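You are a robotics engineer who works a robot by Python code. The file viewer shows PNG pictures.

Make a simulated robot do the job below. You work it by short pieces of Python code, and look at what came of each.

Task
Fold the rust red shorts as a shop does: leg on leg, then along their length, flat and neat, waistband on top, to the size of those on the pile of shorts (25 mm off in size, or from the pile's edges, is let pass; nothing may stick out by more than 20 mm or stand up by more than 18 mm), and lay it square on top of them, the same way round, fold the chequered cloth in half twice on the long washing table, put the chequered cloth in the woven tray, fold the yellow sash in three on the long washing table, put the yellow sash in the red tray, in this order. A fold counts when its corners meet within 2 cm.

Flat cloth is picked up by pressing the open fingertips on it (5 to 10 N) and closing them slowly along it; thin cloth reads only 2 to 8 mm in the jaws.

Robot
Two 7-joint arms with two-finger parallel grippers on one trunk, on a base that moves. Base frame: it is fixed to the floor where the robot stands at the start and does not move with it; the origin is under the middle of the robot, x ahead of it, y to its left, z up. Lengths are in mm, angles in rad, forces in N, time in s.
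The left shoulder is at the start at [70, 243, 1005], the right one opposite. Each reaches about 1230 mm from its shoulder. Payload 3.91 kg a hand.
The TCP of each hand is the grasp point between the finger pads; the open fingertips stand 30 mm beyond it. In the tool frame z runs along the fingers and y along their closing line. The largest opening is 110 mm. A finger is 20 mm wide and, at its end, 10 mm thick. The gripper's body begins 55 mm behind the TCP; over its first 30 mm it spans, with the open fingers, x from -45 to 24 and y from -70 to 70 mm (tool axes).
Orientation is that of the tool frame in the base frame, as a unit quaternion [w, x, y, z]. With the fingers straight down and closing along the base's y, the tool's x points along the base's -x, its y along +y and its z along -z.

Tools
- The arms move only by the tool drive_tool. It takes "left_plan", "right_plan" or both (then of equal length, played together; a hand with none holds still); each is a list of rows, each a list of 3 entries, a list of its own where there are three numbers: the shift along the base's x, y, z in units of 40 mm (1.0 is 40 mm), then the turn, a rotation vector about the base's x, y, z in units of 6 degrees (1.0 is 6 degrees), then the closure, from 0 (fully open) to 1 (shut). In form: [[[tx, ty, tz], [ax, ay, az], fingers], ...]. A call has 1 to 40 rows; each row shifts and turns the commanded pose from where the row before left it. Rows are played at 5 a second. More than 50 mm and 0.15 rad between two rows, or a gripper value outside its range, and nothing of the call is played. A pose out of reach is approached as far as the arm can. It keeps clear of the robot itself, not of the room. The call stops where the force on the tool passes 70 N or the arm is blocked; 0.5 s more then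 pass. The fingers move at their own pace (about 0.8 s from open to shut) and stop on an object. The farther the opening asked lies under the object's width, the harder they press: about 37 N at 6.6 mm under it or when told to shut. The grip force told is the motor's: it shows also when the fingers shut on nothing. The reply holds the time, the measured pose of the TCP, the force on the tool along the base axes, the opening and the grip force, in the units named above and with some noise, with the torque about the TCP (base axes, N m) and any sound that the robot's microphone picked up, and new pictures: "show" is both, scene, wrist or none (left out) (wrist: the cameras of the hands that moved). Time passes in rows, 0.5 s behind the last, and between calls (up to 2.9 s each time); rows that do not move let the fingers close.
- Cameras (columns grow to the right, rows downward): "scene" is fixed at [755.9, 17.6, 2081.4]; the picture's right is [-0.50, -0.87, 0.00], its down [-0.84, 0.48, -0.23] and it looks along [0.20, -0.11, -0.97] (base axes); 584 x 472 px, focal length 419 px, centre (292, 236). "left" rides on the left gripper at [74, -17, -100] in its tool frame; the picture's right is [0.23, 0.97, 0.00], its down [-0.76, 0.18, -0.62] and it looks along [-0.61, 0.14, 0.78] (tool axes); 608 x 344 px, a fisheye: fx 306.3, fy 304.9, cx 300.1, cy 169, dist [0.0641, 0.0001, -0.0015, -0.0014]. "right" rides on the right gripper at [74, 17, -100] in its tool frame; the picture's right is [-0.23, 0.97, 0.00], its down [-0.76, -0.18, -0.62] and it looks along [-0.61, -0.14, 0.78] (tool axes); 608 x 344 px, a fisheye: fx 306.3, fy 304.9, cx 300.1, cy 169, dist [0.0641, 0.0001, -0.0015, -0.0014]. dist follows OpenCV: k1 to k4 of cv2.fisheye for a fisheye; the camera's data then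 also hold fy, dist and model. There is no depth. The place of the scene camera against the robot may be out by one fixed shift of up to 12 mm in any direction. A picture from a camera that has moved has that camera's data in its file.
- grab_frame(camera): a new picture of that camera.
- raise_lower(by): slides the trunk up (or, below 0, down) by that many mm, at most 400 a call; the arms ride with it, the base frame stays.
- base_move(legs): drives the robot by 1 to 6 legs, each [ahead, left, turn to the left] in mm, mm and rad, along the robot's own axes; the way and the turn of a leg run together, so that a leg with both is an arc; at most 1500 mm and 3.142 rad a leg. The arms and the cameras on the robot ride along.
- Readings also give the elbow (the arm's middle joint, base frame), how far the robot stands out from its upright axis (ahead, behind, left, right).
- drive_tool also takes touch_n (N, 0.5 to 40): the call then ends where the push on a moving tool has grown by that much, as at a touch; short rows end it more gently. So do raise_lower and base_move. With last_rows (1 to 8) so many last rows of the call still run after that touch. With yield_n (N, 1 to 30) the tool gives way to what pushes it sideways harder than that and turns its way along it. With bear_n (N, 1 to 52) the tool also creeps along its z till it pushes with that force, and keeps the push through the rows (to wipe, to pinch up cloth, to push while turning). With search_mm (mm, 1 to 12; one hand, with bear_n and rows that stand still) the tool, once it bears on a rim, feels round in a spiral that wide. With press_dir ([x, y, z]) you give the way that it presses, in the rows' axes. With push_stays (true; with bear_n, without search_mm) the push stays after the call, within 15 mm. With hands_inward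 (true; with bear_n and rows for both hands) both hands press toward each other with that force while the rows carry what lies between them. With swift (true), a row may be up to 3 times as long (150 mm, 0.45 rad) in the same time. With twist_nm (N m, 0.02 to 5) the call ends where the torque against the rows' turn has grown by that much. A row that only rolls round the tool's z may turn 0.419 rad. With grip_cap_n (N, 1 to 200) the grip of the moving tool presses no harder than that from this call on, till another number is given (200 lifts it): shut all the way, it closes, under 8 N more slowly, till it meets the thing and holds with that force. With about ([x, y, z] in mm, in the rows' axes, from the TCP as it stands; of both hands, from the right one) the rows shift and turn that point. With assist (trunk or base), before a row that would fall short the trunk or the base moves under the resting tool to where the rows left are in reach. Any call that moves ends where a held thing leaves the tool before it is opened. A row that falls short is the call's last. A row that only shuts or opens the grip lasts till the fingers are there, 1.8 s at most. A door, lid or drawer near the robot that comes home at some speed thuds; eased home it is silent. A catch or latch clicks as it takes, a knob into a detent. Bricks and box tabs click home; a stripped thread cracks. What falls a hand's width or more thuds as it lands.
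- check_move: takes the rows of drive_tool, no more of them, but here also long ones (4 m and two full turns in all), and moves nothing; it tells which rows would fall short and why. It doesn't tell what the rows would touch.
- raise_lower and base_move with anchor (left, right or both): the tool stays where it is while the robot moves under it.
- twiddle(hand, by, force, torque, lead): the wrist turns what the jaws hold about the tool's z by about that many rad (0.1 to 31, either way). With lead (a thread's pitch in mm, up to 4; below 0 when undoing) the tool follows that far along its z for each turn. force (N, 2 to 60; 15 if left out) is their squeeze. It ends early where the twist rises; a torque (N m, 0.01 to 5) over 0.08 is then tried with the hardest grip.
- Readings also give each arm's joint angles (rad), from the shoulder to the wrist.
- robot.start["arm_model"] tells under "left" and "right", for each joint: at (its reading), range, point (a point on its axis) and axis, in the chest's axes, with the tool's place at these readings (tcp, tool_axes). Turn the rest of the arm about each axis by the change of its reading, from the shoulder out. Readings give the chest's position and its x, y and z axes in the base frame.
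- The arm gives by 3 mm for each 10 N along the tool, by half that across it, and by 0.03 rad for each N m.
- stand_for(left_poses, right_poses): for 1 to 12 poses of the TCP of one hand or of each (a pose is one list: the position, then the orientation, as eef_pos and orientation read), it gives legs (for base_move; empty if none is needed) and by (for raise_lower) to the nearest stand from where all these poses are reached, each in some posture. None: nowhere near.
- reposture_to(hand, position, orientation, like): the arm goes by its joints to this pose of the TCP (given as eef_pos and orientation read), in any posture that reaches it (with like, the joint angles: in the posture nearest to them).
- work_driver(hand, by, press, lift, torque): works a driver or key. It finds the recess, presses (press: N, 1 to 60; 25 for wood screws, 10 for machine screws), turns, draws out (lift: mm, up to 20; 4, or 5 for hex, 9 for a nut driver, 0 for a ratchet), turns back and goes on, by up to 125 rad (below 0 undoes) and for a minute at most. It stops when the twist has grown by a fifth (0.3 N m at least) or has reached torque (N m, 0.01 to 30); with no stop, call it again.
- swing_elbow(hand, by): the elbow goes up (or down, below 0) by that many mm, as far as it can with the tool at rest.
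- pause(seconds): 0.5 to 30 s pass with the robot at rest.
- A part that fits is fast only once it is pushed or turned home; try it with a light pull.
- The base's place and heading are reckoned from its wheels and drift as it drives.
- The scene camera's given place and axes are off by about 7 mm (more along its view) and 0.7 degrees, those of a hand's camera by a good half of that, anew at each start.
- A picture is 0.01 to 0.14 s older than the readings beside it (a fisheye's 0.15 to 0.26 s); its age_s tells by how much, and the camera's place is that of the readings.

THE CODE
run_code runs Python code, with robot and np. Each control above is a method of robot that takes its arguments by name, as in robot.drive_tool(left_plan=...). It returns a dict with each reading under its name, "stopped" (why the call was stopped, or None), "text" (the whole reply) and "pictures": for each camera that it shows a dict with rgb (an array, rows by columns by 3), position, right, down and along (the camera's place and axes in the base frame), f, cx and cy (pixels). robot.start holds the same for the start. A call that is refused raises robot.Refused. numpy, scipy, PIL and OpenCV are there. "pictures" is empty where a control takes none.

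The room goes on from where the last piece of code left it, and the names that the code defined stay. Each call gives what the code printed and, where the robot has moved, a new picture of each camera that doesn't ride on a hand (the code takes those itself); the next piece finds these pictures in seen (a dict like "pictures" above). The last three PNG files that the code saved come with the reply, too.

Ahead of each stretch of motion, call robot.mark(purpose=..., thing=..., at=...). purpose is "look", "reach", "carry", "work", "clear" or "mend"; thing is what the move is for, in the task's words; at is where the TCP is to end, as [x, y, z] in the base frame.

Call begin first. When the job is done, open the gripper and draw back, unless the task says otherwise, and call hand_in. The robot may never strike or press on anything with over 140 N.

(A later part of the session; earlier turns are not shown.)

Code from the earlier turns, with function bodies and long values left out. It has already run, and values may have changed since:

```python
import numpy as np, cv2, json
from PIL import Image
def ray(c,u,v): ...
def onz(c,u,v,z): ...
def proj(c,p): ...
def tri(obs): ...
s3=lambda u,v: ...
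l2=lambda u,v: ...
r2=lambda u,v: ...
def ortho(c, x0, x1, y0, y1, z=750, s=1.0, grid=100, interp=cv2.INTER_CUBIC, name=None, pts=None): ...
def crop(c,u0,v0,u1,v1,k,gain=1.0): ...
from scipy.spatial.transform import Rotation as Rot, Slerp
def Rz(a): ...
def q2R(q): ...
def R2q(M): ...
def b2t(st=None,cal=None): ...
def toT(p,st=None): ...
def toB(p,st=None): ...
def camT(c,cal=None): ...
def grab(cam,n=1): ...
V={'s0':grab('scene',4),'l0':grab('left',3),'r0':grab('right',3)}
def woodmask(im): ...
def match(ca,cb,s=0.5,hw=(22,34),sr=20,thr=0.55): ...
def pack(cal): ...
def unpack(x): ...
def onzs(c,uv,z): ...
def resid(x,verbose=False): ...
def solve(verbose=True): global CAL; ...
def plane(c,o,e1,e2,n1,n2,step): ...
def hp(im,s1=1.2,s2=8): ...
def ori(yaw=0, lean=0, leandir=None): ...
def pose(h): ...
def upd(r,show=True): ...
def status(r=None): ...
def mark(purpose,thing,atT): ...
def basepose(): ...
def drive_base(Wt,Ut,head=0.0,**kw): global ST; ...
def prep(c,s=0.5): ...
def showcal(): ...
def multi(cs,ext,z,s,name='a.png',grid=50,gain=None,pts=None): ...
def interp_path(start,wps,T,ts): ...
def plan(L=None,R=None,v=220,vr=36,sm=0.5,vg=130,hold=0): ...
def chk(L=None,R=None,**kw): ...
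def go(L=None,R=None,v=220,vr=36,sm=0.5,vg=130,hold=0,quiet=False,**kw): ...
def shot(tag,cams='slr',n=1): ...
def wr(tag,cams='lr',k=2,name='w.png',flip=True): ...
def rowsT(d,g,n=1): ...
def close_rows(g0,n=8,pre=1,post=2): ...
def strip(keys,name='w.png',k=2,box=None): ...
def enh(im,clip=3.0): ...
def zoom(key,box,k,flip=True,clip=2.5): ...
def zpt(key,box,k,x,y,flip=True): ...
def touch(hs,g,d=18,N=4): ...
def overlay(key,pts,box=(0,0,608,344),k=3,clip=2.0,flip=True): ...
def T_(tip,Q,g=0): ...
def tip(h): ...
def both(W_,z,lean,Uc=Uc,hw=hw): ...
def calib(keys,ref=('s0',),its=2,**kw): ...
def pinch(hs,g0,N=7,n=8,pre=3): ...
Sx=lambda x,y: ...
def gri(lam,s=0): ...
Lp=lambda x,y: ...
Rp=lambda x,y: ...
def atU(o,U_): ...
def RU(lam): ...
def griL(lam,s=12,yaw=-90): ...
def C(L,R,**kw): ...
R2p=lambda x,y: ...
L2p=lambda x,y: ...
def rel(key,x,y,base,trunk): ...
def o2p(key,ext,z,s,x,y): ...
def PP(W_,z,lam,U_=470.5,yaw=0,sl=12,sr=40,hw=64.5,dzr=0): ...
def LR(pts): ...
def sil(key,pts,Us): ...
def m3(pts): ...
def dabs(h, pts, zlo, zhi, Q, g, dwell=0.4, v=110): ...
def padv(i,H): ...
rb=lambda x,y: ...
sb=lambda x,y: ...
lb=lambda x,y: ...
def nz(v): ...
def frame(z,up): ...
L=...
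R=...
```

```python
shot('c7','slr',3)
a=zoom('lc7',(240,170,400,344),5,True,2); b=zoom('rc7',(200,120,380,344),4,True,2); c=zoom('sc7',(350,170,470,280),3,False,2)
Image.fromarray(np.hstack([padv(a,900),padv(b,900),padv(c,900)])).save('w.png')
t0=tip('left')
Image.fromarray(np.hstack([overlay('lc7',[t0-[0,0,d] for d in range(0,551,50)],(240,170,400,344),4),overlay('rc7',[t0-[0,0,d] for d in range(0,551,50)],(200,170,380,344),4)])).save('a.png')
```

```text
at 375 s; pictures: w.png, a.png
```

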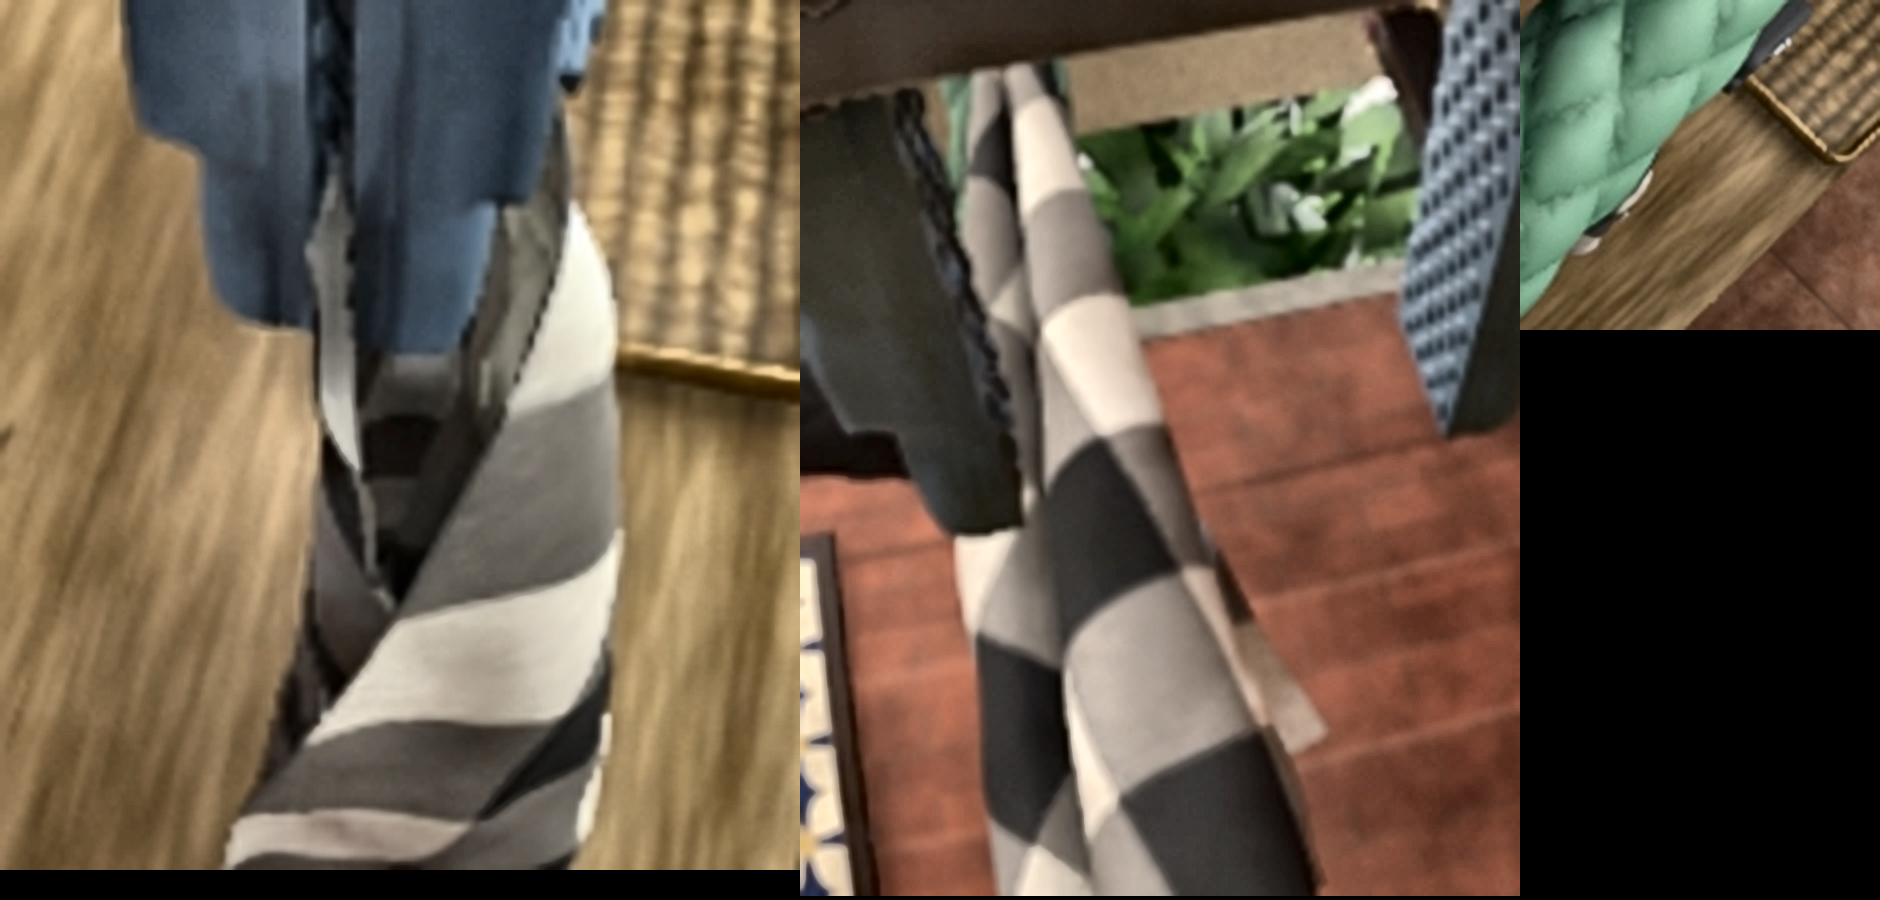

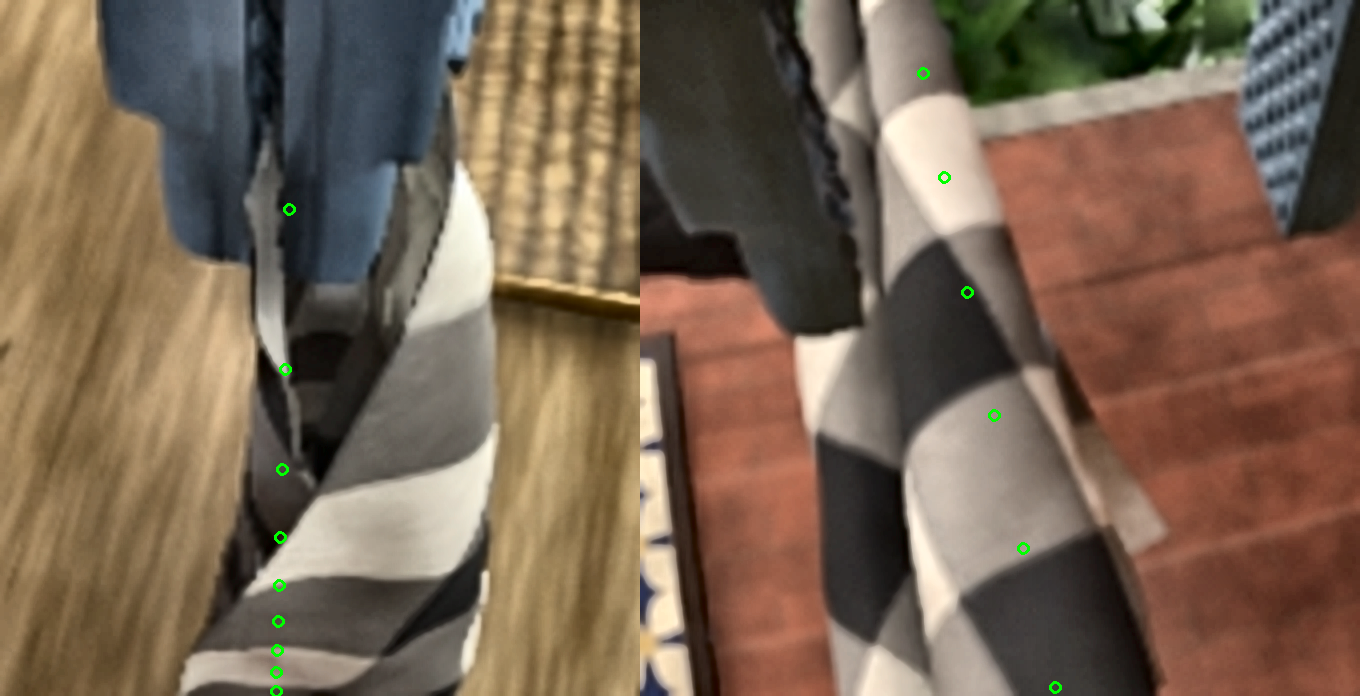

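```python
L=[T_([850,-455,1355],ori(-40,0)),T_([900,-450,1350],ori(20,-12)),T_([940,-450,1345],ori(75,-38))]
R=[T_([795,-730,1000],ori(78,85),50),T_([780,-700,1000],ori(65,85),50),T_([765,-660,1000],ori(50,85),50)]
if C(L,R):
    mark('work','chequered cloth',[940,-430,1368])
    go(L,R,v=170,vr=40)
    shot('c8','slr',2)
    wr('c8','lr',2)
```

```text
every row is in reach 
  > left joints allow a turn about the tool's z of: [5.411, -1.222]
  > right joints allow a turn about the tool's z of: [5.061, -1.92]
L [ 942.7 -431.8 1369.4] z [-0.17, -0.6, -0.78] y [-0.96, 0.27, 0.0] F [ 0.4  0.6 -0.7] open 1.9 grip 36.9 elb [ 649.   58. 1425.] q [1.69, 0.8, -1.45, 1.73, 2.2, -1.34, 2.24]
R [ 744.8 -682.3 1002. ] z [0.64, 0.77, -0.09] y [-0.77, 0.64, -0.0] F [-0.2  1.1  0. ] open 49.7 grip 0.1 elb [  338. -1240.  1092.] q [0.26, 1.04, -0.92, 2.26, 2.39, 0.16, -1.59]
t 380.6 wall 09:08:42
at 384 s; pictures: scene, w.png
```

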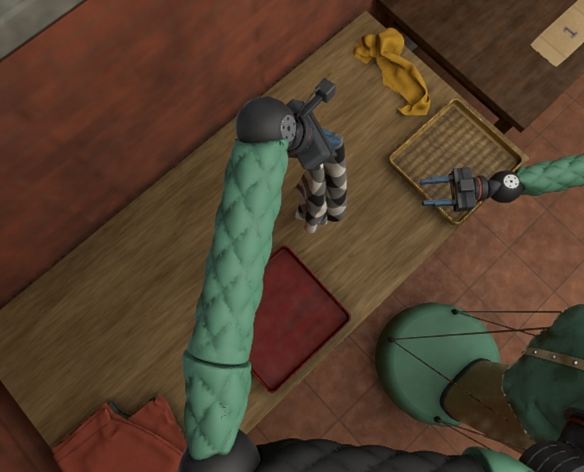

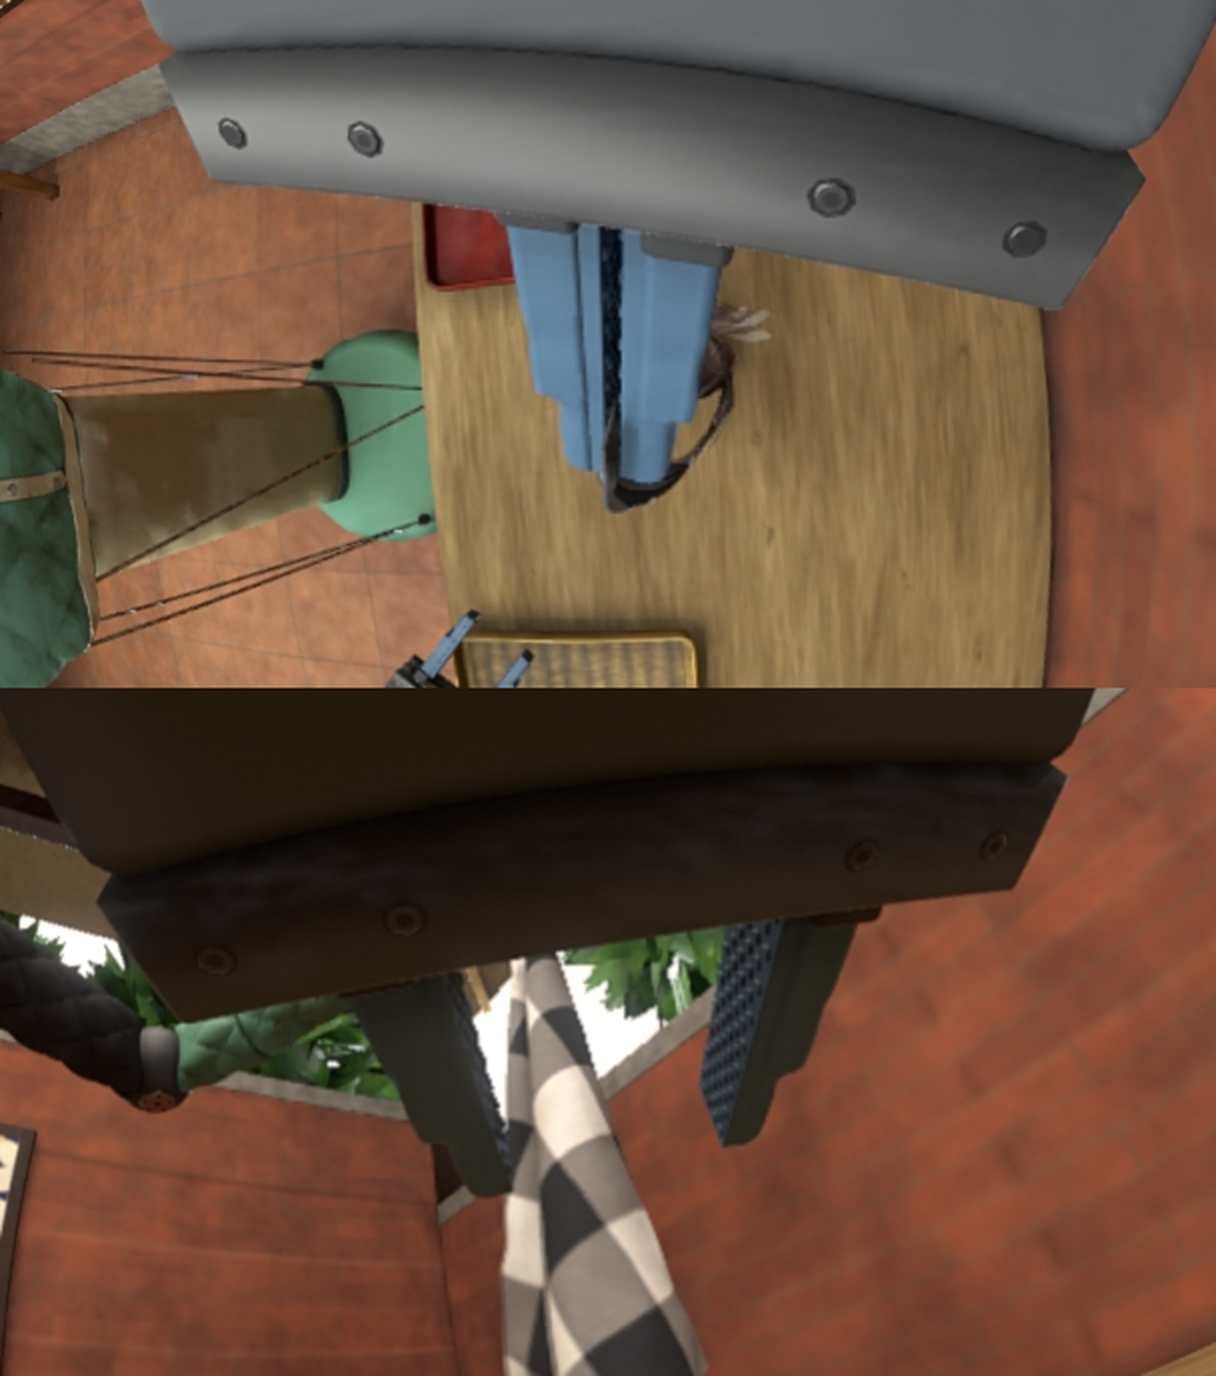

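```python
shot('c9','slr',1)
a=zoom('lc9',(240,120,420,290),5,True,2); c=zoom('sc9',(270,120,370,245),7,False,2)
Image.fromarray(np.hstack([padv(a,900),padv(c,900)])).save('w.png')
wr('c9','r',2,name='a.png')
print(V['lc9'].keys())
```

```text
dict_keys(['position', 'right', 'down', 'along', 'f', 'cx', 'cy', 'fy', 'dist', 'model', 'age_s', 'rgb', 'name', 'st'])
at 385 s; pictures: w.png, a.png
```

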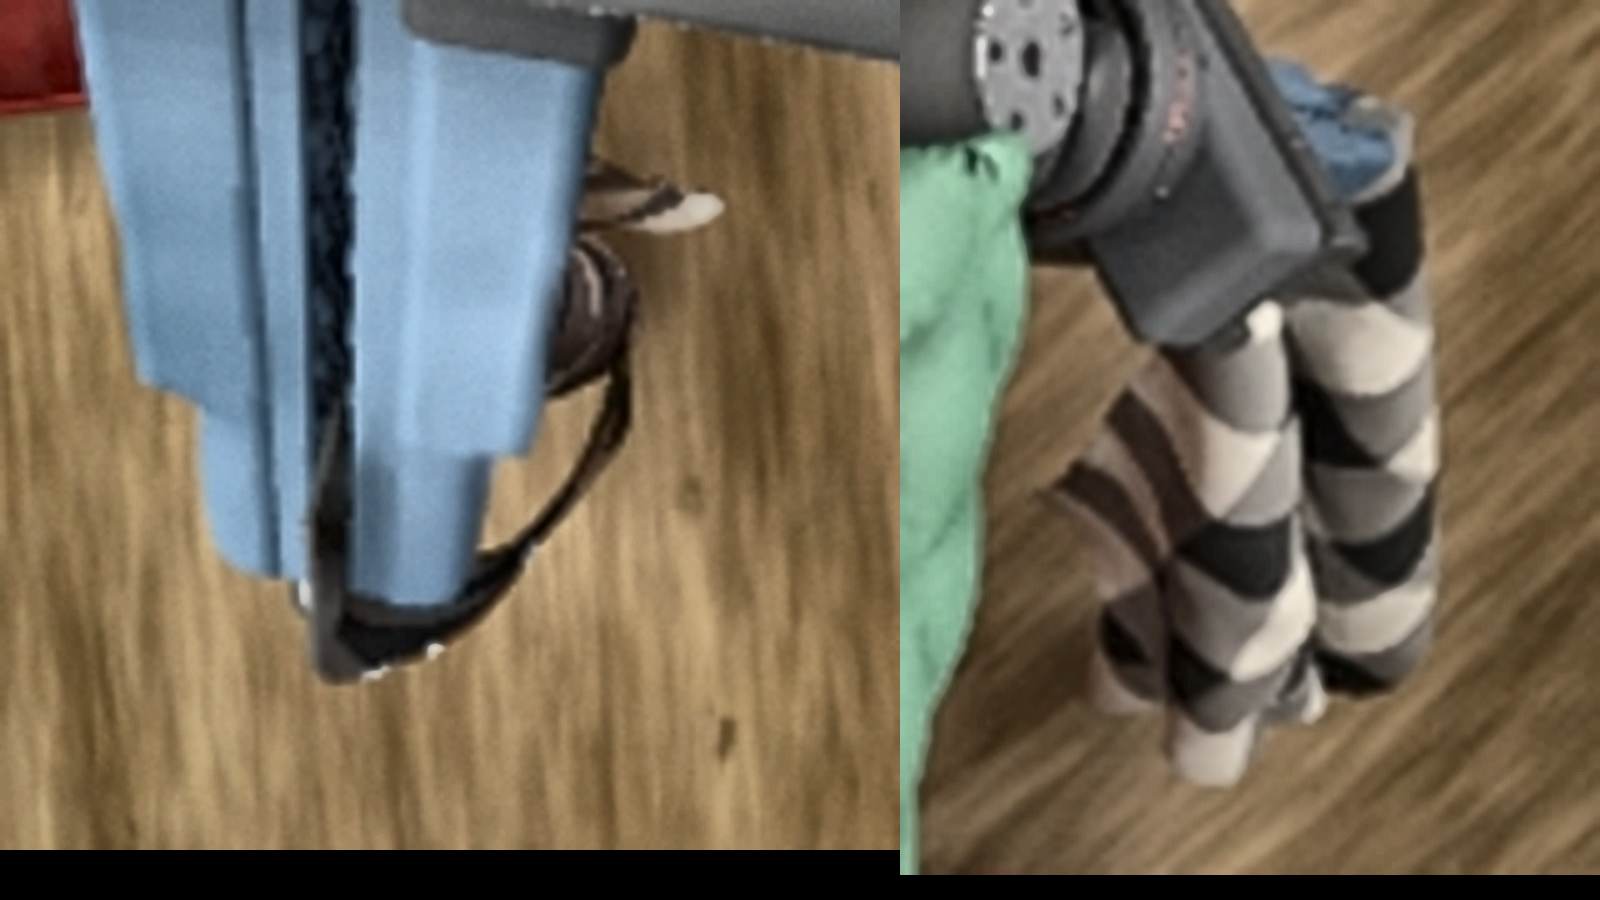

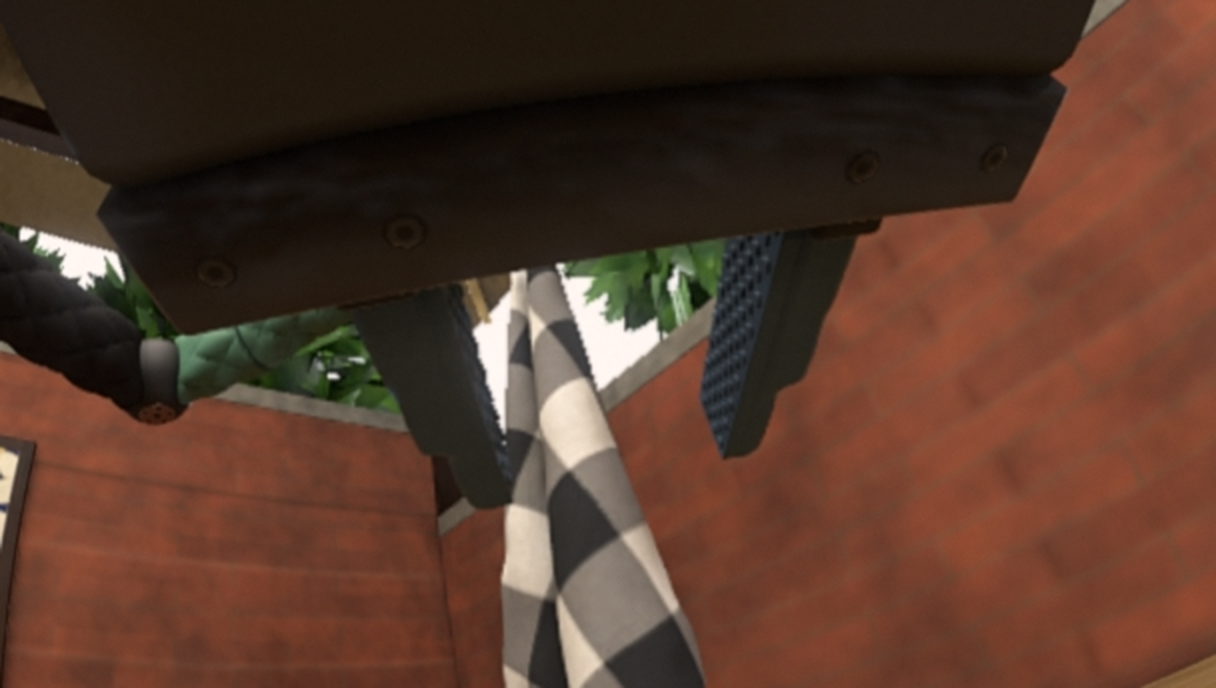

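```python
lb=lambda x,y:zpt('lc9',(240,120),5,x,y)
sb=lambda x,y:zpt('sc9',(270,120),7,x-900,y,False)
for s_ in [(1038,495),(1075,462),(1100,595),(1090,700)]:
    print(s_,tri([lb(722,205),sb(*s_)]),tri([lb(670,180),sb(*s_)]))
for yw,ln,Wt in [(15,-38,720),(15,-30,720),(25,-38,700),(10,-38,800)]:
    print(yw,ln,Wt,C([T_([830,-450,1345],ori((75+yw)/2,ln)),T_([Wt,-450,1345],ori(yw,ln))],None))
```

```text
(1038, 495) (array([1019.1, -401. ,  964.7]), [np.float64(0.2), np.float64(0.2)]) (array([1002.5, -392.1, 1013.3]), [np.float64(5.1), np.float64(5.1)])
(1075, 462) (array([1009.1, -405.9, 1020.6]), [np.float64(3.9), np.float64(3.9)]) (array([ 994.9, -397.9, 1060.2]), [np.float64(0.6), np.float64(0.6)])
(1100, 595) (array([1008.9, -403.2,  881.9]), [np.float64(20.4), np.float64(20.4)]) (array([ 992.2, -393.7,  929.1]), [np.float64(13.8), np.float64(13.8)])
(1090, 700) (array([1015.8, -396.3,  730.5]), [np.float64(30.6), np.float64(30.6)]) (array([ 995.8, -385.4,  788.7]), [np.float64(21.8), np.float64(21.8)])
    every row is in reach 
15 -38 720 True
    every row is in reach 
15 -30 720 True
    every row is in reach 
25 -38 700 True
    every row is in reach 
10 -38 800 True
at 385 s; pictures: scene
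```

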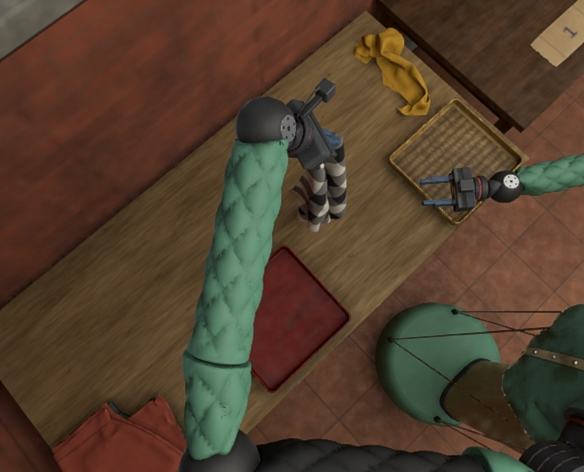

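```python
L=[T_([850,-440,1358],ori(42,-38)),T_([760,-430,1370],ori(10,-38))]
R=[T_([830,-680,1003],ori(80,85),50),T_([895,-650,1005],ori(110,85),50)]
if C(L,R):
    mark('reach','chequered cloth',[905,-678,1008])
    go(L,R,v=120,vr=30,sm=0.9)
    shot('c10','slr',1)
    wr('c10','lr',2)
```

```text
every row is in reach 
  > left joints allow a turn about the tool's z of: [4.538, -2.094]
  > right joints allow a turn about the tool's z of: [4.887, -1.571]
L [ 778.6 -426.2 1393.1] z [-0.6, -0.11, -0.79] y [-0.17, 0.98, -0.0] F [ 0.5  0.1 -0.4] open 1.9 grip 37.4 elb [ 669.   31. 1421.] q [1.67, 0.74, -1.35, 1.91, 2.41, -1.88, 1.57]
R [ 906.7 -676.6 1007.2] z [-0.34, 0.94, -0.09] y [-0.94, -0.34, -0.0] F [-0.1  0.6  0.2] open 49.7 grip 0.0 elb [  540. -1124.  1072.] q [0.73, 0.73, -0.96, 1.55, 2.46, -1.28, -1.59]
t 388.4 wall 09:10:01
at 390 s; pictures: scene, w.png
```

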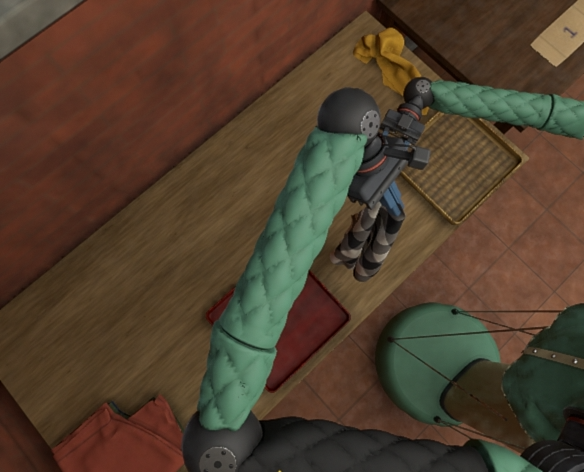

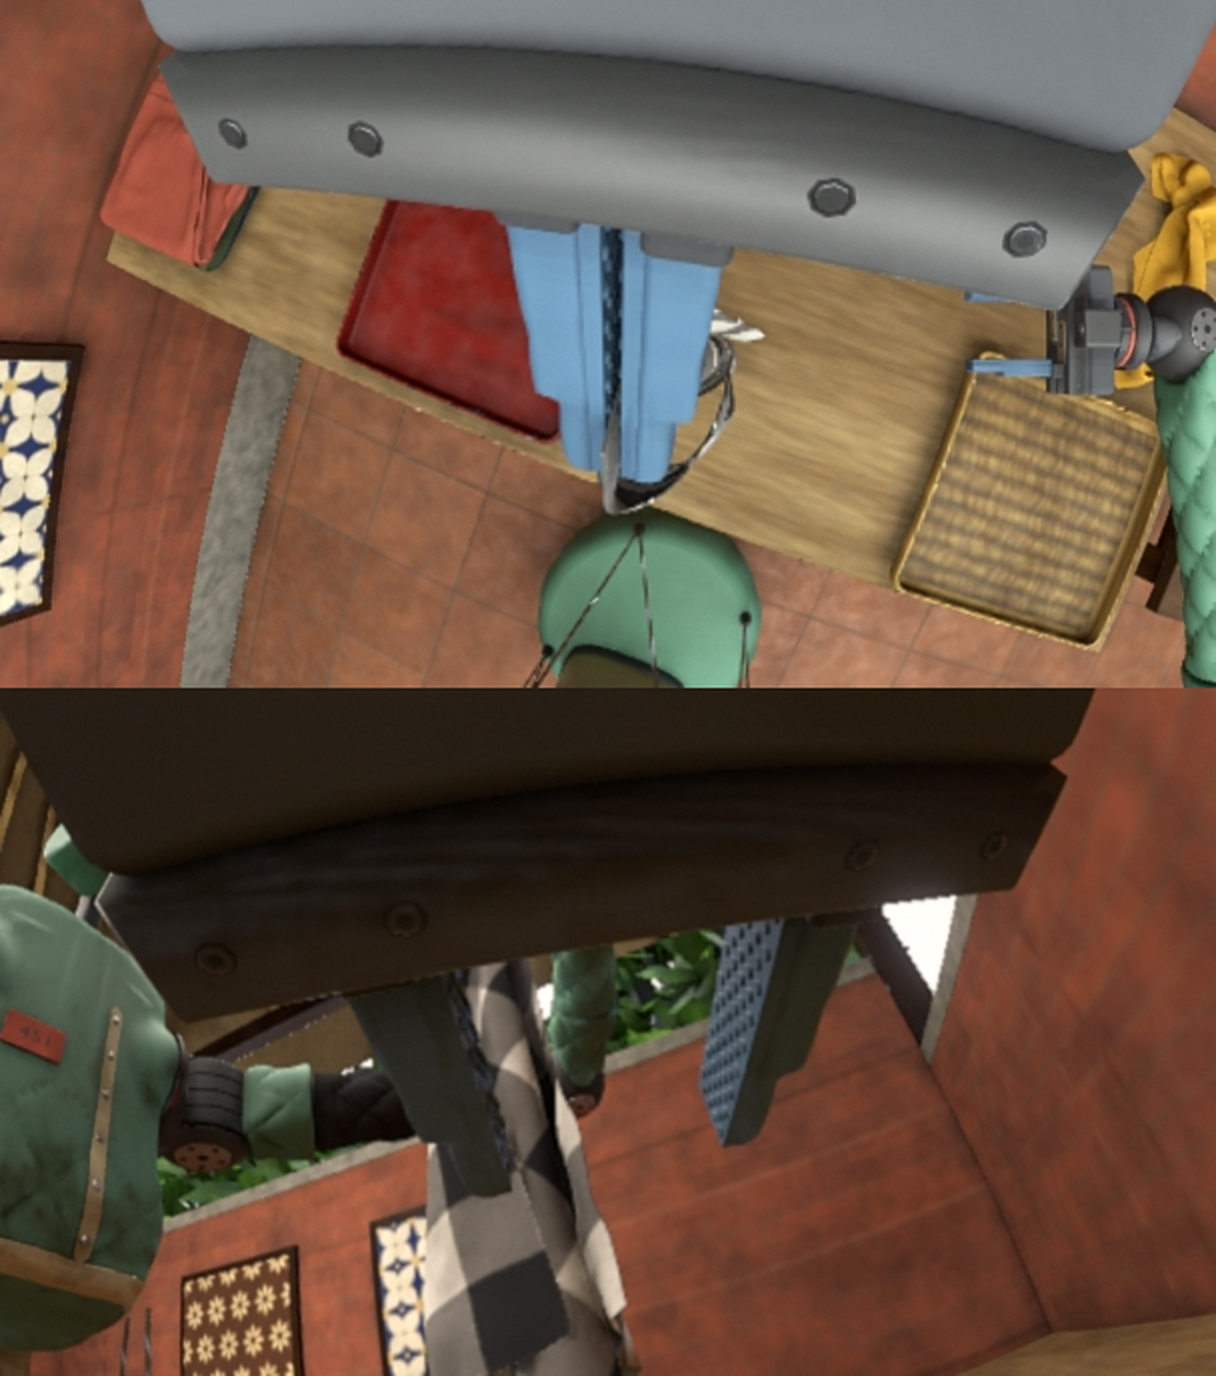

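```python
shot('c11','slr',1)
a=zoom('lc11',(330,135,410,205),8,True,2); b=zoom('rc11',(200,160,350,344),5,True,2); c=zoom('sc11',(320,200,410,290),6,False,2)
Image.fromarray(np.hstack([padv(a,920),padv(b,920),padv(c,920)])).save('w.png')
```

```text
at 392 s; pictures: w.png
```

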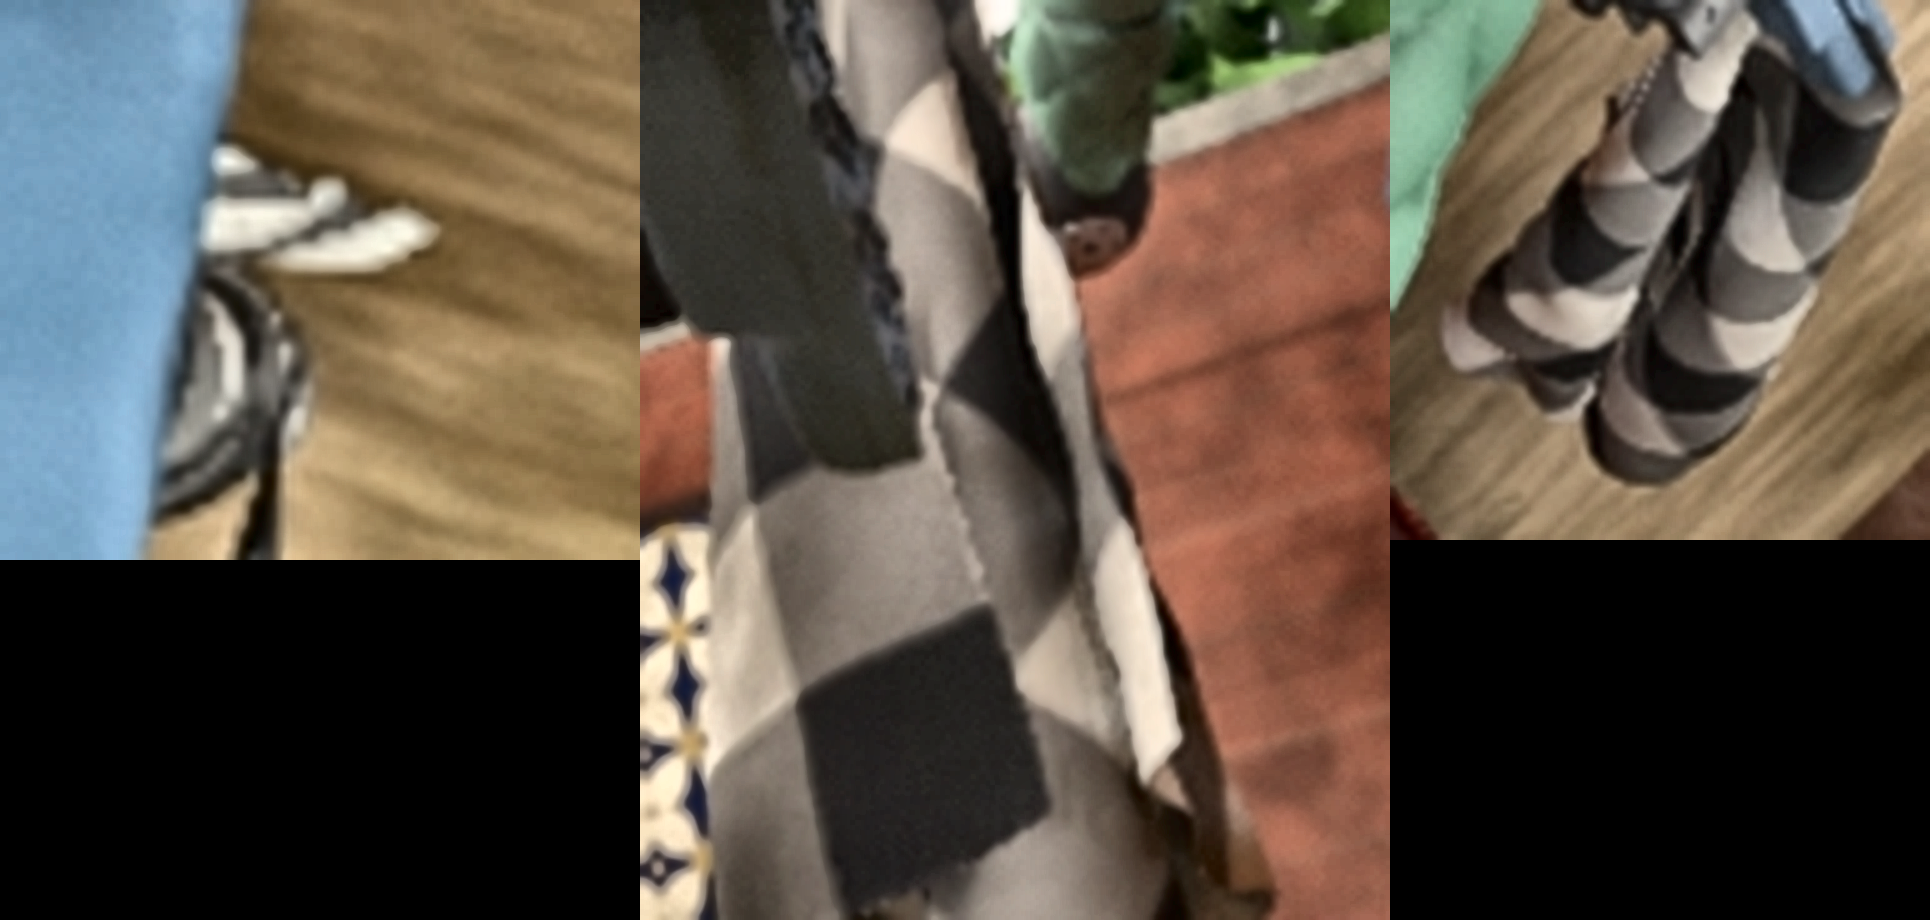

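```python
lb=lambda x,y:zpt('lc11',(330,135),8,x,y)
rb=lambda x,y:zpt('rc11',(200,160),5,x-640,y)
for n,l_,r_ in [('tip',(438,232),(1182,740)),('b1',(385,268),(1143,780)),('e1',(372,208),(1125,520)),('in',(275,255),(1095,570)),('b2',(300,268),(1150,785)),('e2',(335,185),(1078,335)),('blk',(290,445),(1048,805))]:
    print(n,tri([lb(*l_),rb(*r_)]))
print(tip('left'),tip('right'))
```

```text
tip (array([ 837.5, -483.3,  990.5]), [np.float64(0.2), np.float64(0.2)])
b1 (array([ 826. , -475.8,  985.7]), [np.float64(0.6), np.float64(0.6)])
e1 (array([ 831.6, -465.6, 1043.9]), [np.float64(0.6), np.float64(0.6)])
in (array([ 817.3, -451.3, 1038.9]), [np.float64(0.3), np.float64(0.3)])
b2 (array([ 820.5, -458.3,  986.6]), [np.float64(0.4), np.float64(0.4)])
e2 (array([ 827.7, -455.7, 1095.3]), [np.float64(1.0), np.float64(1.0)])
blk (array([ 791.3, -466.5,  987.4]), [np.float64(8.3), np.float64(8.3)])
[ 760.4 -429.5 1369.4] [ 896.6 -648.4 1004.5]
at 392 s; pictures: none, as the robot has not moved
```

```python
cw=np.array([837.5,-483.3,990.5]); e1=nz([-0.10,0.31,0.94]); e2=nz([-0.53,0.81,-0.22])
Qg=frame(e2,e1); nrm=np.cross(e1,e2); tg=cw+28*e2+14*e1-3*nrm
R=[T_(tg-110*e2,Qg,34),T_(tg-58*e2,Qg,30)]
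if C(None,R+[T_(tg,Qg,30)]):
    mark('reach','chequered cloth',tg-30*e2)
    go(R=R,v=130)
    shot('c12','lr',1)
    Image.fromarray(np.hstack([padv(overlay('lc12',[cw,tg],(330,115,450,225),8),920),padv(overlay('rc12',[cw,tg,cw+50*e1],(220,160,380,344),5),920)])).save('w.png')
```

```text
every row is in reach 
  > right joints allow a turn about the tool's z of: [4.712, -1.745]
L [ 780.6 -425.5 1394.1] z [-0.6, -0.11, -0.79] y [-0.17, 0.98, -0.0] F [ 0.   0.9 -0.1] open 1.9 grip 36.7 elb [ 669.   31. 1421.] q [1.67, 0.74, -1.35, 1.9, 2.41, -1.88, 1.57]
R [ 872.8 -528.1 1018.8] z [-0.54, 0.82, -0.22] y [-0.84, -0.53, 0.09] F [ 0.3  0.  -0.5] open 30.2 grip 0.0 elb [  616. -1047.  1079.] q [0.87, 0.56, -1.13, 1.57, 2.32, -1.29, -1.4]
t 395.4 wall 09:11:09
at 395 s; pictures: scene, w.png
```

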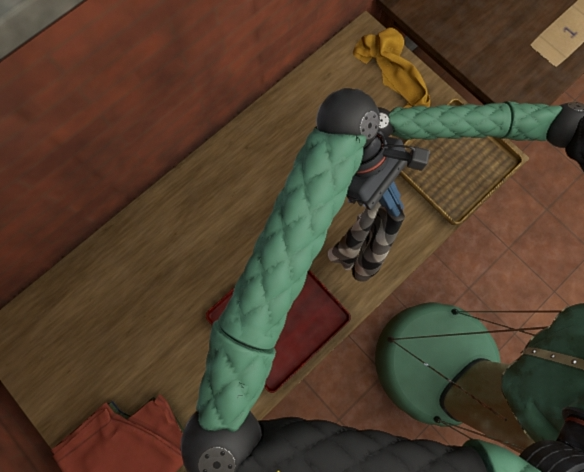

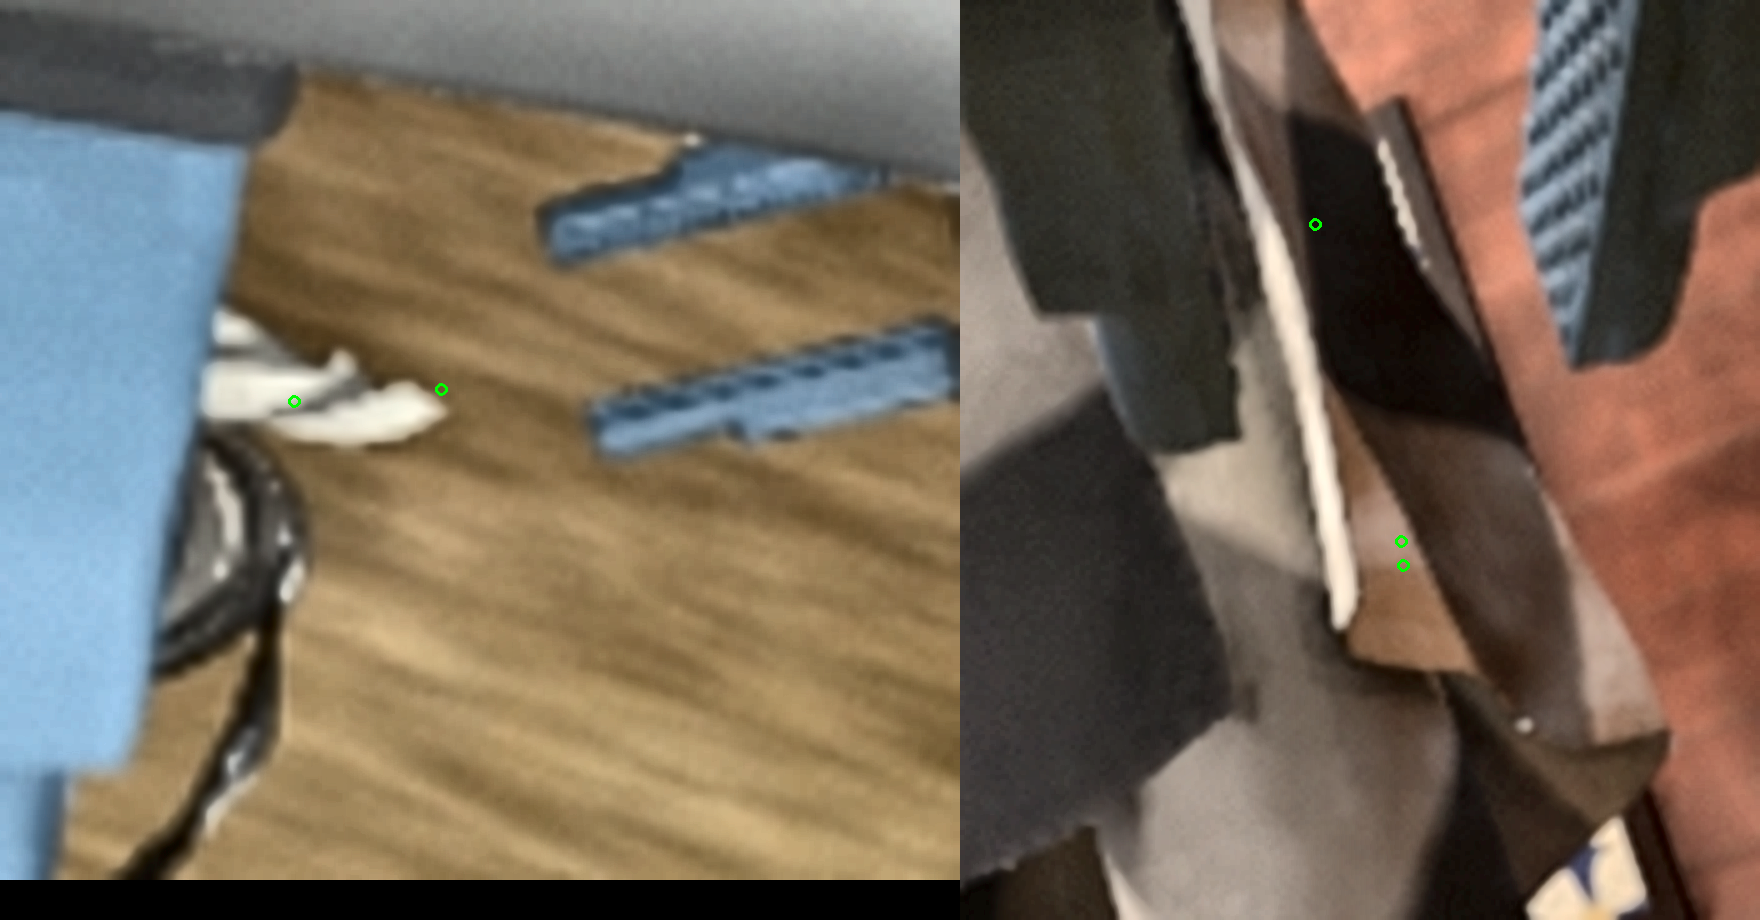

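```python
p,res=tri([zpt('lc12',(330,115),8,447,410),zpt('rc12',(220,160),5,1355-960,603)]); print(p,res)
cw=p; tg=cw+28*e2+14*e1-1*nrm
mark('reach','chequered cloth',tg-30*e2)
go(R=[T_(tg-30*e2,Qg,28),T_(tg,Qg,26),T_(tg,Qg,0)],v=[80,60,60],vg=70,hold=2)
shot('c13','lr',1)
Image.fromarray(np.hstack([padv(overlay('lc13',[cw,tg],(330,115,450,225),8),920),padv(overlay('rc13',[cw,tg,cw+50*e1],(220,160,380,344),5),920)])).save('w.png')
```

```text
[ 833.2 -486.7  988. ] [np.float64(0.9), np.float64(0.9)]
  > right joints allow a turn about the tool's z of: [4.712, -1.745]
L [ 780.6 -425.2 1394. ] z [-0.6, -0.11, -0.79] y [-0.17, 0.98, -0.0] F [-0.1  0.2 -0.7] open 1.9 grip 36.6 elb [ 673.   35. 1425.] q [1.67, 0.74, -1.35, 1.9, 2.41, -1.88, 1.57]
R [ 832.2 -482.1 1001.7] z [-0.53, 0.82, -0.22] y [-0.84, -0.53, 0.08] F [ 0.  -0.4  0.4] open 1.8 grip 36.9 elb [  611. -1032.  1060.] q [0.84, 0.53, -1.16, 1.64, 2.27, -1.2, -1.38]
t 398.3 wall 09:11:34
at 398 s; pictures: scene, w.png
```

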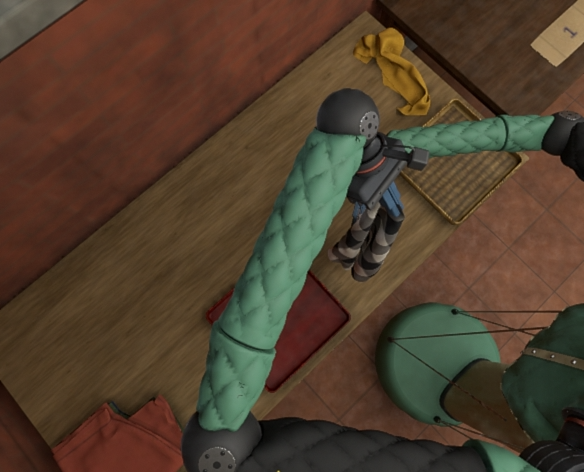

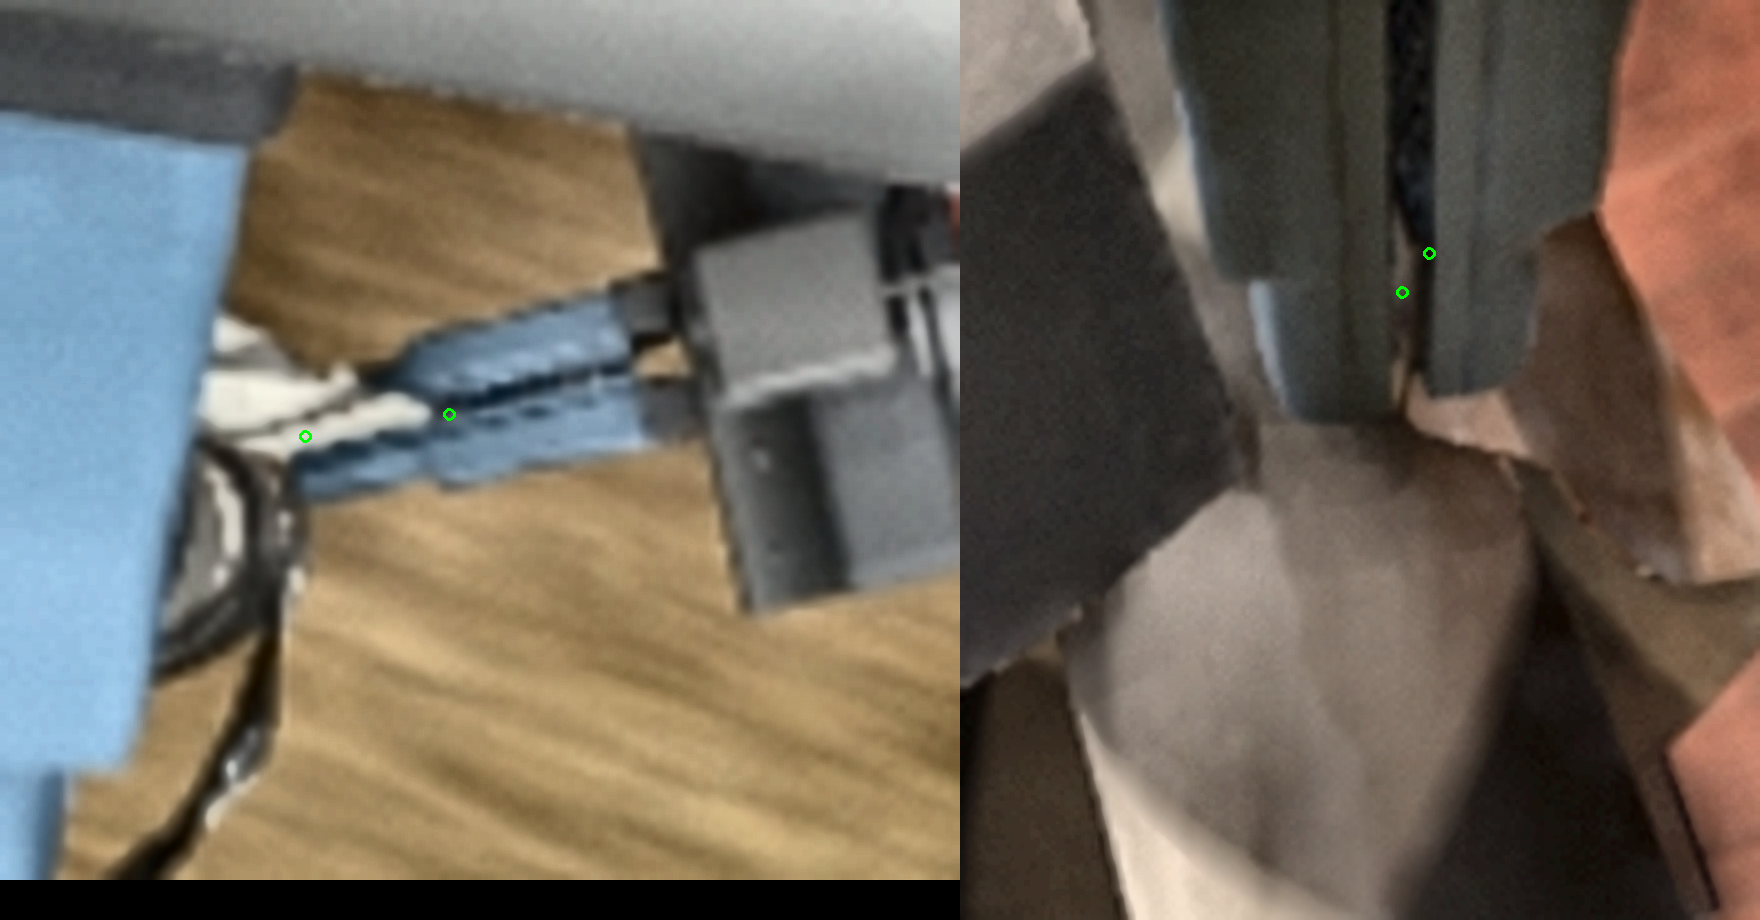

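```python
def PW(U_,z,lean,Wn=598,D=385,dU=0,dz=0):  # lean>0: tips toward +U
    return T_([Wn,U_,z],ori(0,lean,90)),T_([Wn+D,U_+dU,z+dz],ori(180,lean,90))
def spread(U_,z,Wn=598,D=375):
    a,b=PW(U_,z,0,Wn,D)
    L=[T_([700,-430+(U_+430)*.3,1325],ori(7,-30)),T_([640,-430+(U_+430)*.7,1270],ori(3,-14)),a]
    R=[T_([870,-480+(U_+430)*.3,1030],ori(140,60)),T_([945,-460+(U_+430)*.7,1110],ori(162,32)),b]
    return L,R
for sg,U0 in [(-1,-350),(1,-715)]:
    L,R=spread(U0,1215)
    pts=[PW(U0+sg*130,1080,-sg*15),PW(U0+sg*300,1030,-sg*25),PW(U0+sg*300,975,0),PW(U0+sg*220,930,sg*20),PW(U0+sg*140,860,sg*35),PW(U0+sg*104,800,sg*42),PW(U0+sg*50,805,sg*42)]
    l,r=LR(pts); print(sg); C(L+l,R+r)
```

```text
-1
    left hand would fall short: row 14, 15, 16 (row 14: joint 4 at its end (1 is at the shoulder); short by 11.0 mm and 0.035 rad; another posture of the arm reaches the last pose [ 608.5 -355.5 1256.1]
1
    left hand would fall short: row 22, 23 (row 22: joint 4 at its end (1 is at the shoulder); short by 38.0 mm and 0.035 rad; another posture of the arm reaches the last pose [ 598.  -476.7 1079.2]
at 398 s; pictures: scene
```

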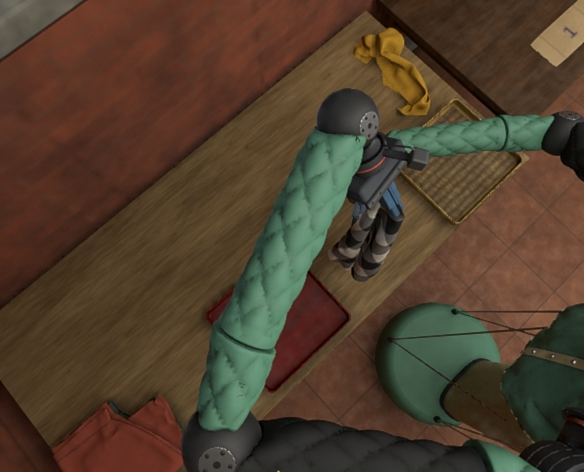

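```python
def PW(U_,z,lean,Wn=598,D=385,dU=0,dz=0,pl=0):  # lean>0: tips toward +U; pl: near hand's pitch
    return T_([Wn,U_,z],Rot.from_rotvec([-np.deg2rad(-lean),0,0]).as_matrix()@ori(0,pl)),T_([Wn+D,U_+dU,z+dz],ori(180,lean,90))
print(PW(0,0,20)[0][1][:,2],PW(0,0,20)[1][1][:,2])
U0=-365
L,R=spread(U0,1215); L[1]=T_([640,-385,1270],ori(3,-22)); L[2]=PW(U0,1215,0,pl=-16)[0]
for a,b in zip(L,R): print(np.linalg.norm((a[0]+30*a[1][:,2])-(b[0]+30*b[1][:,2])))
if C(L,R):
    mark('work','chequered cloth',R[-1][0])
    go(L,R,v=150,vr=34,sm=0.8)
    shot('c14','slr',1); wr('c14','lr',2)
```

```text
[ 0.   0.3 -0.9] [ 0.   0.3 -0.9]
344.12933615139525
345.6808499179554
375.0
    every row is in reach 
  > left joints allow a turn about the tool's z of: [4.538, -1.571]
  > right joints allow a turn about the tool's z of: [4.887, -1.047]
L [ 605.2 -366.2 1244.2] z [-0.28, -0.0, -0.96] y [0.0, 1.0, -0.0] F [ 0.4  0.4 -0.1] open 1.9 grip 36.5 elb [ 585.  121. 1379.] q [1.54, 0.97, -1.4, 2.49, 1.95, -1.68, 1.55]
R [ 971.7 -366.3 1243.4] z [-0.0, 0.0, -1.0] y [-0.0, -1.0, -0.0] F [-0.6  1.  -0.4] open 1.8 grip 37.1 elb [ 783. -839. 1381.] q [1.56, 0.15, -1.44, 1.45, 1.54, -1.69, -1.85]
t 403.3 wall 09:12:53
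at 404 s; pictures: scene, w.png
```

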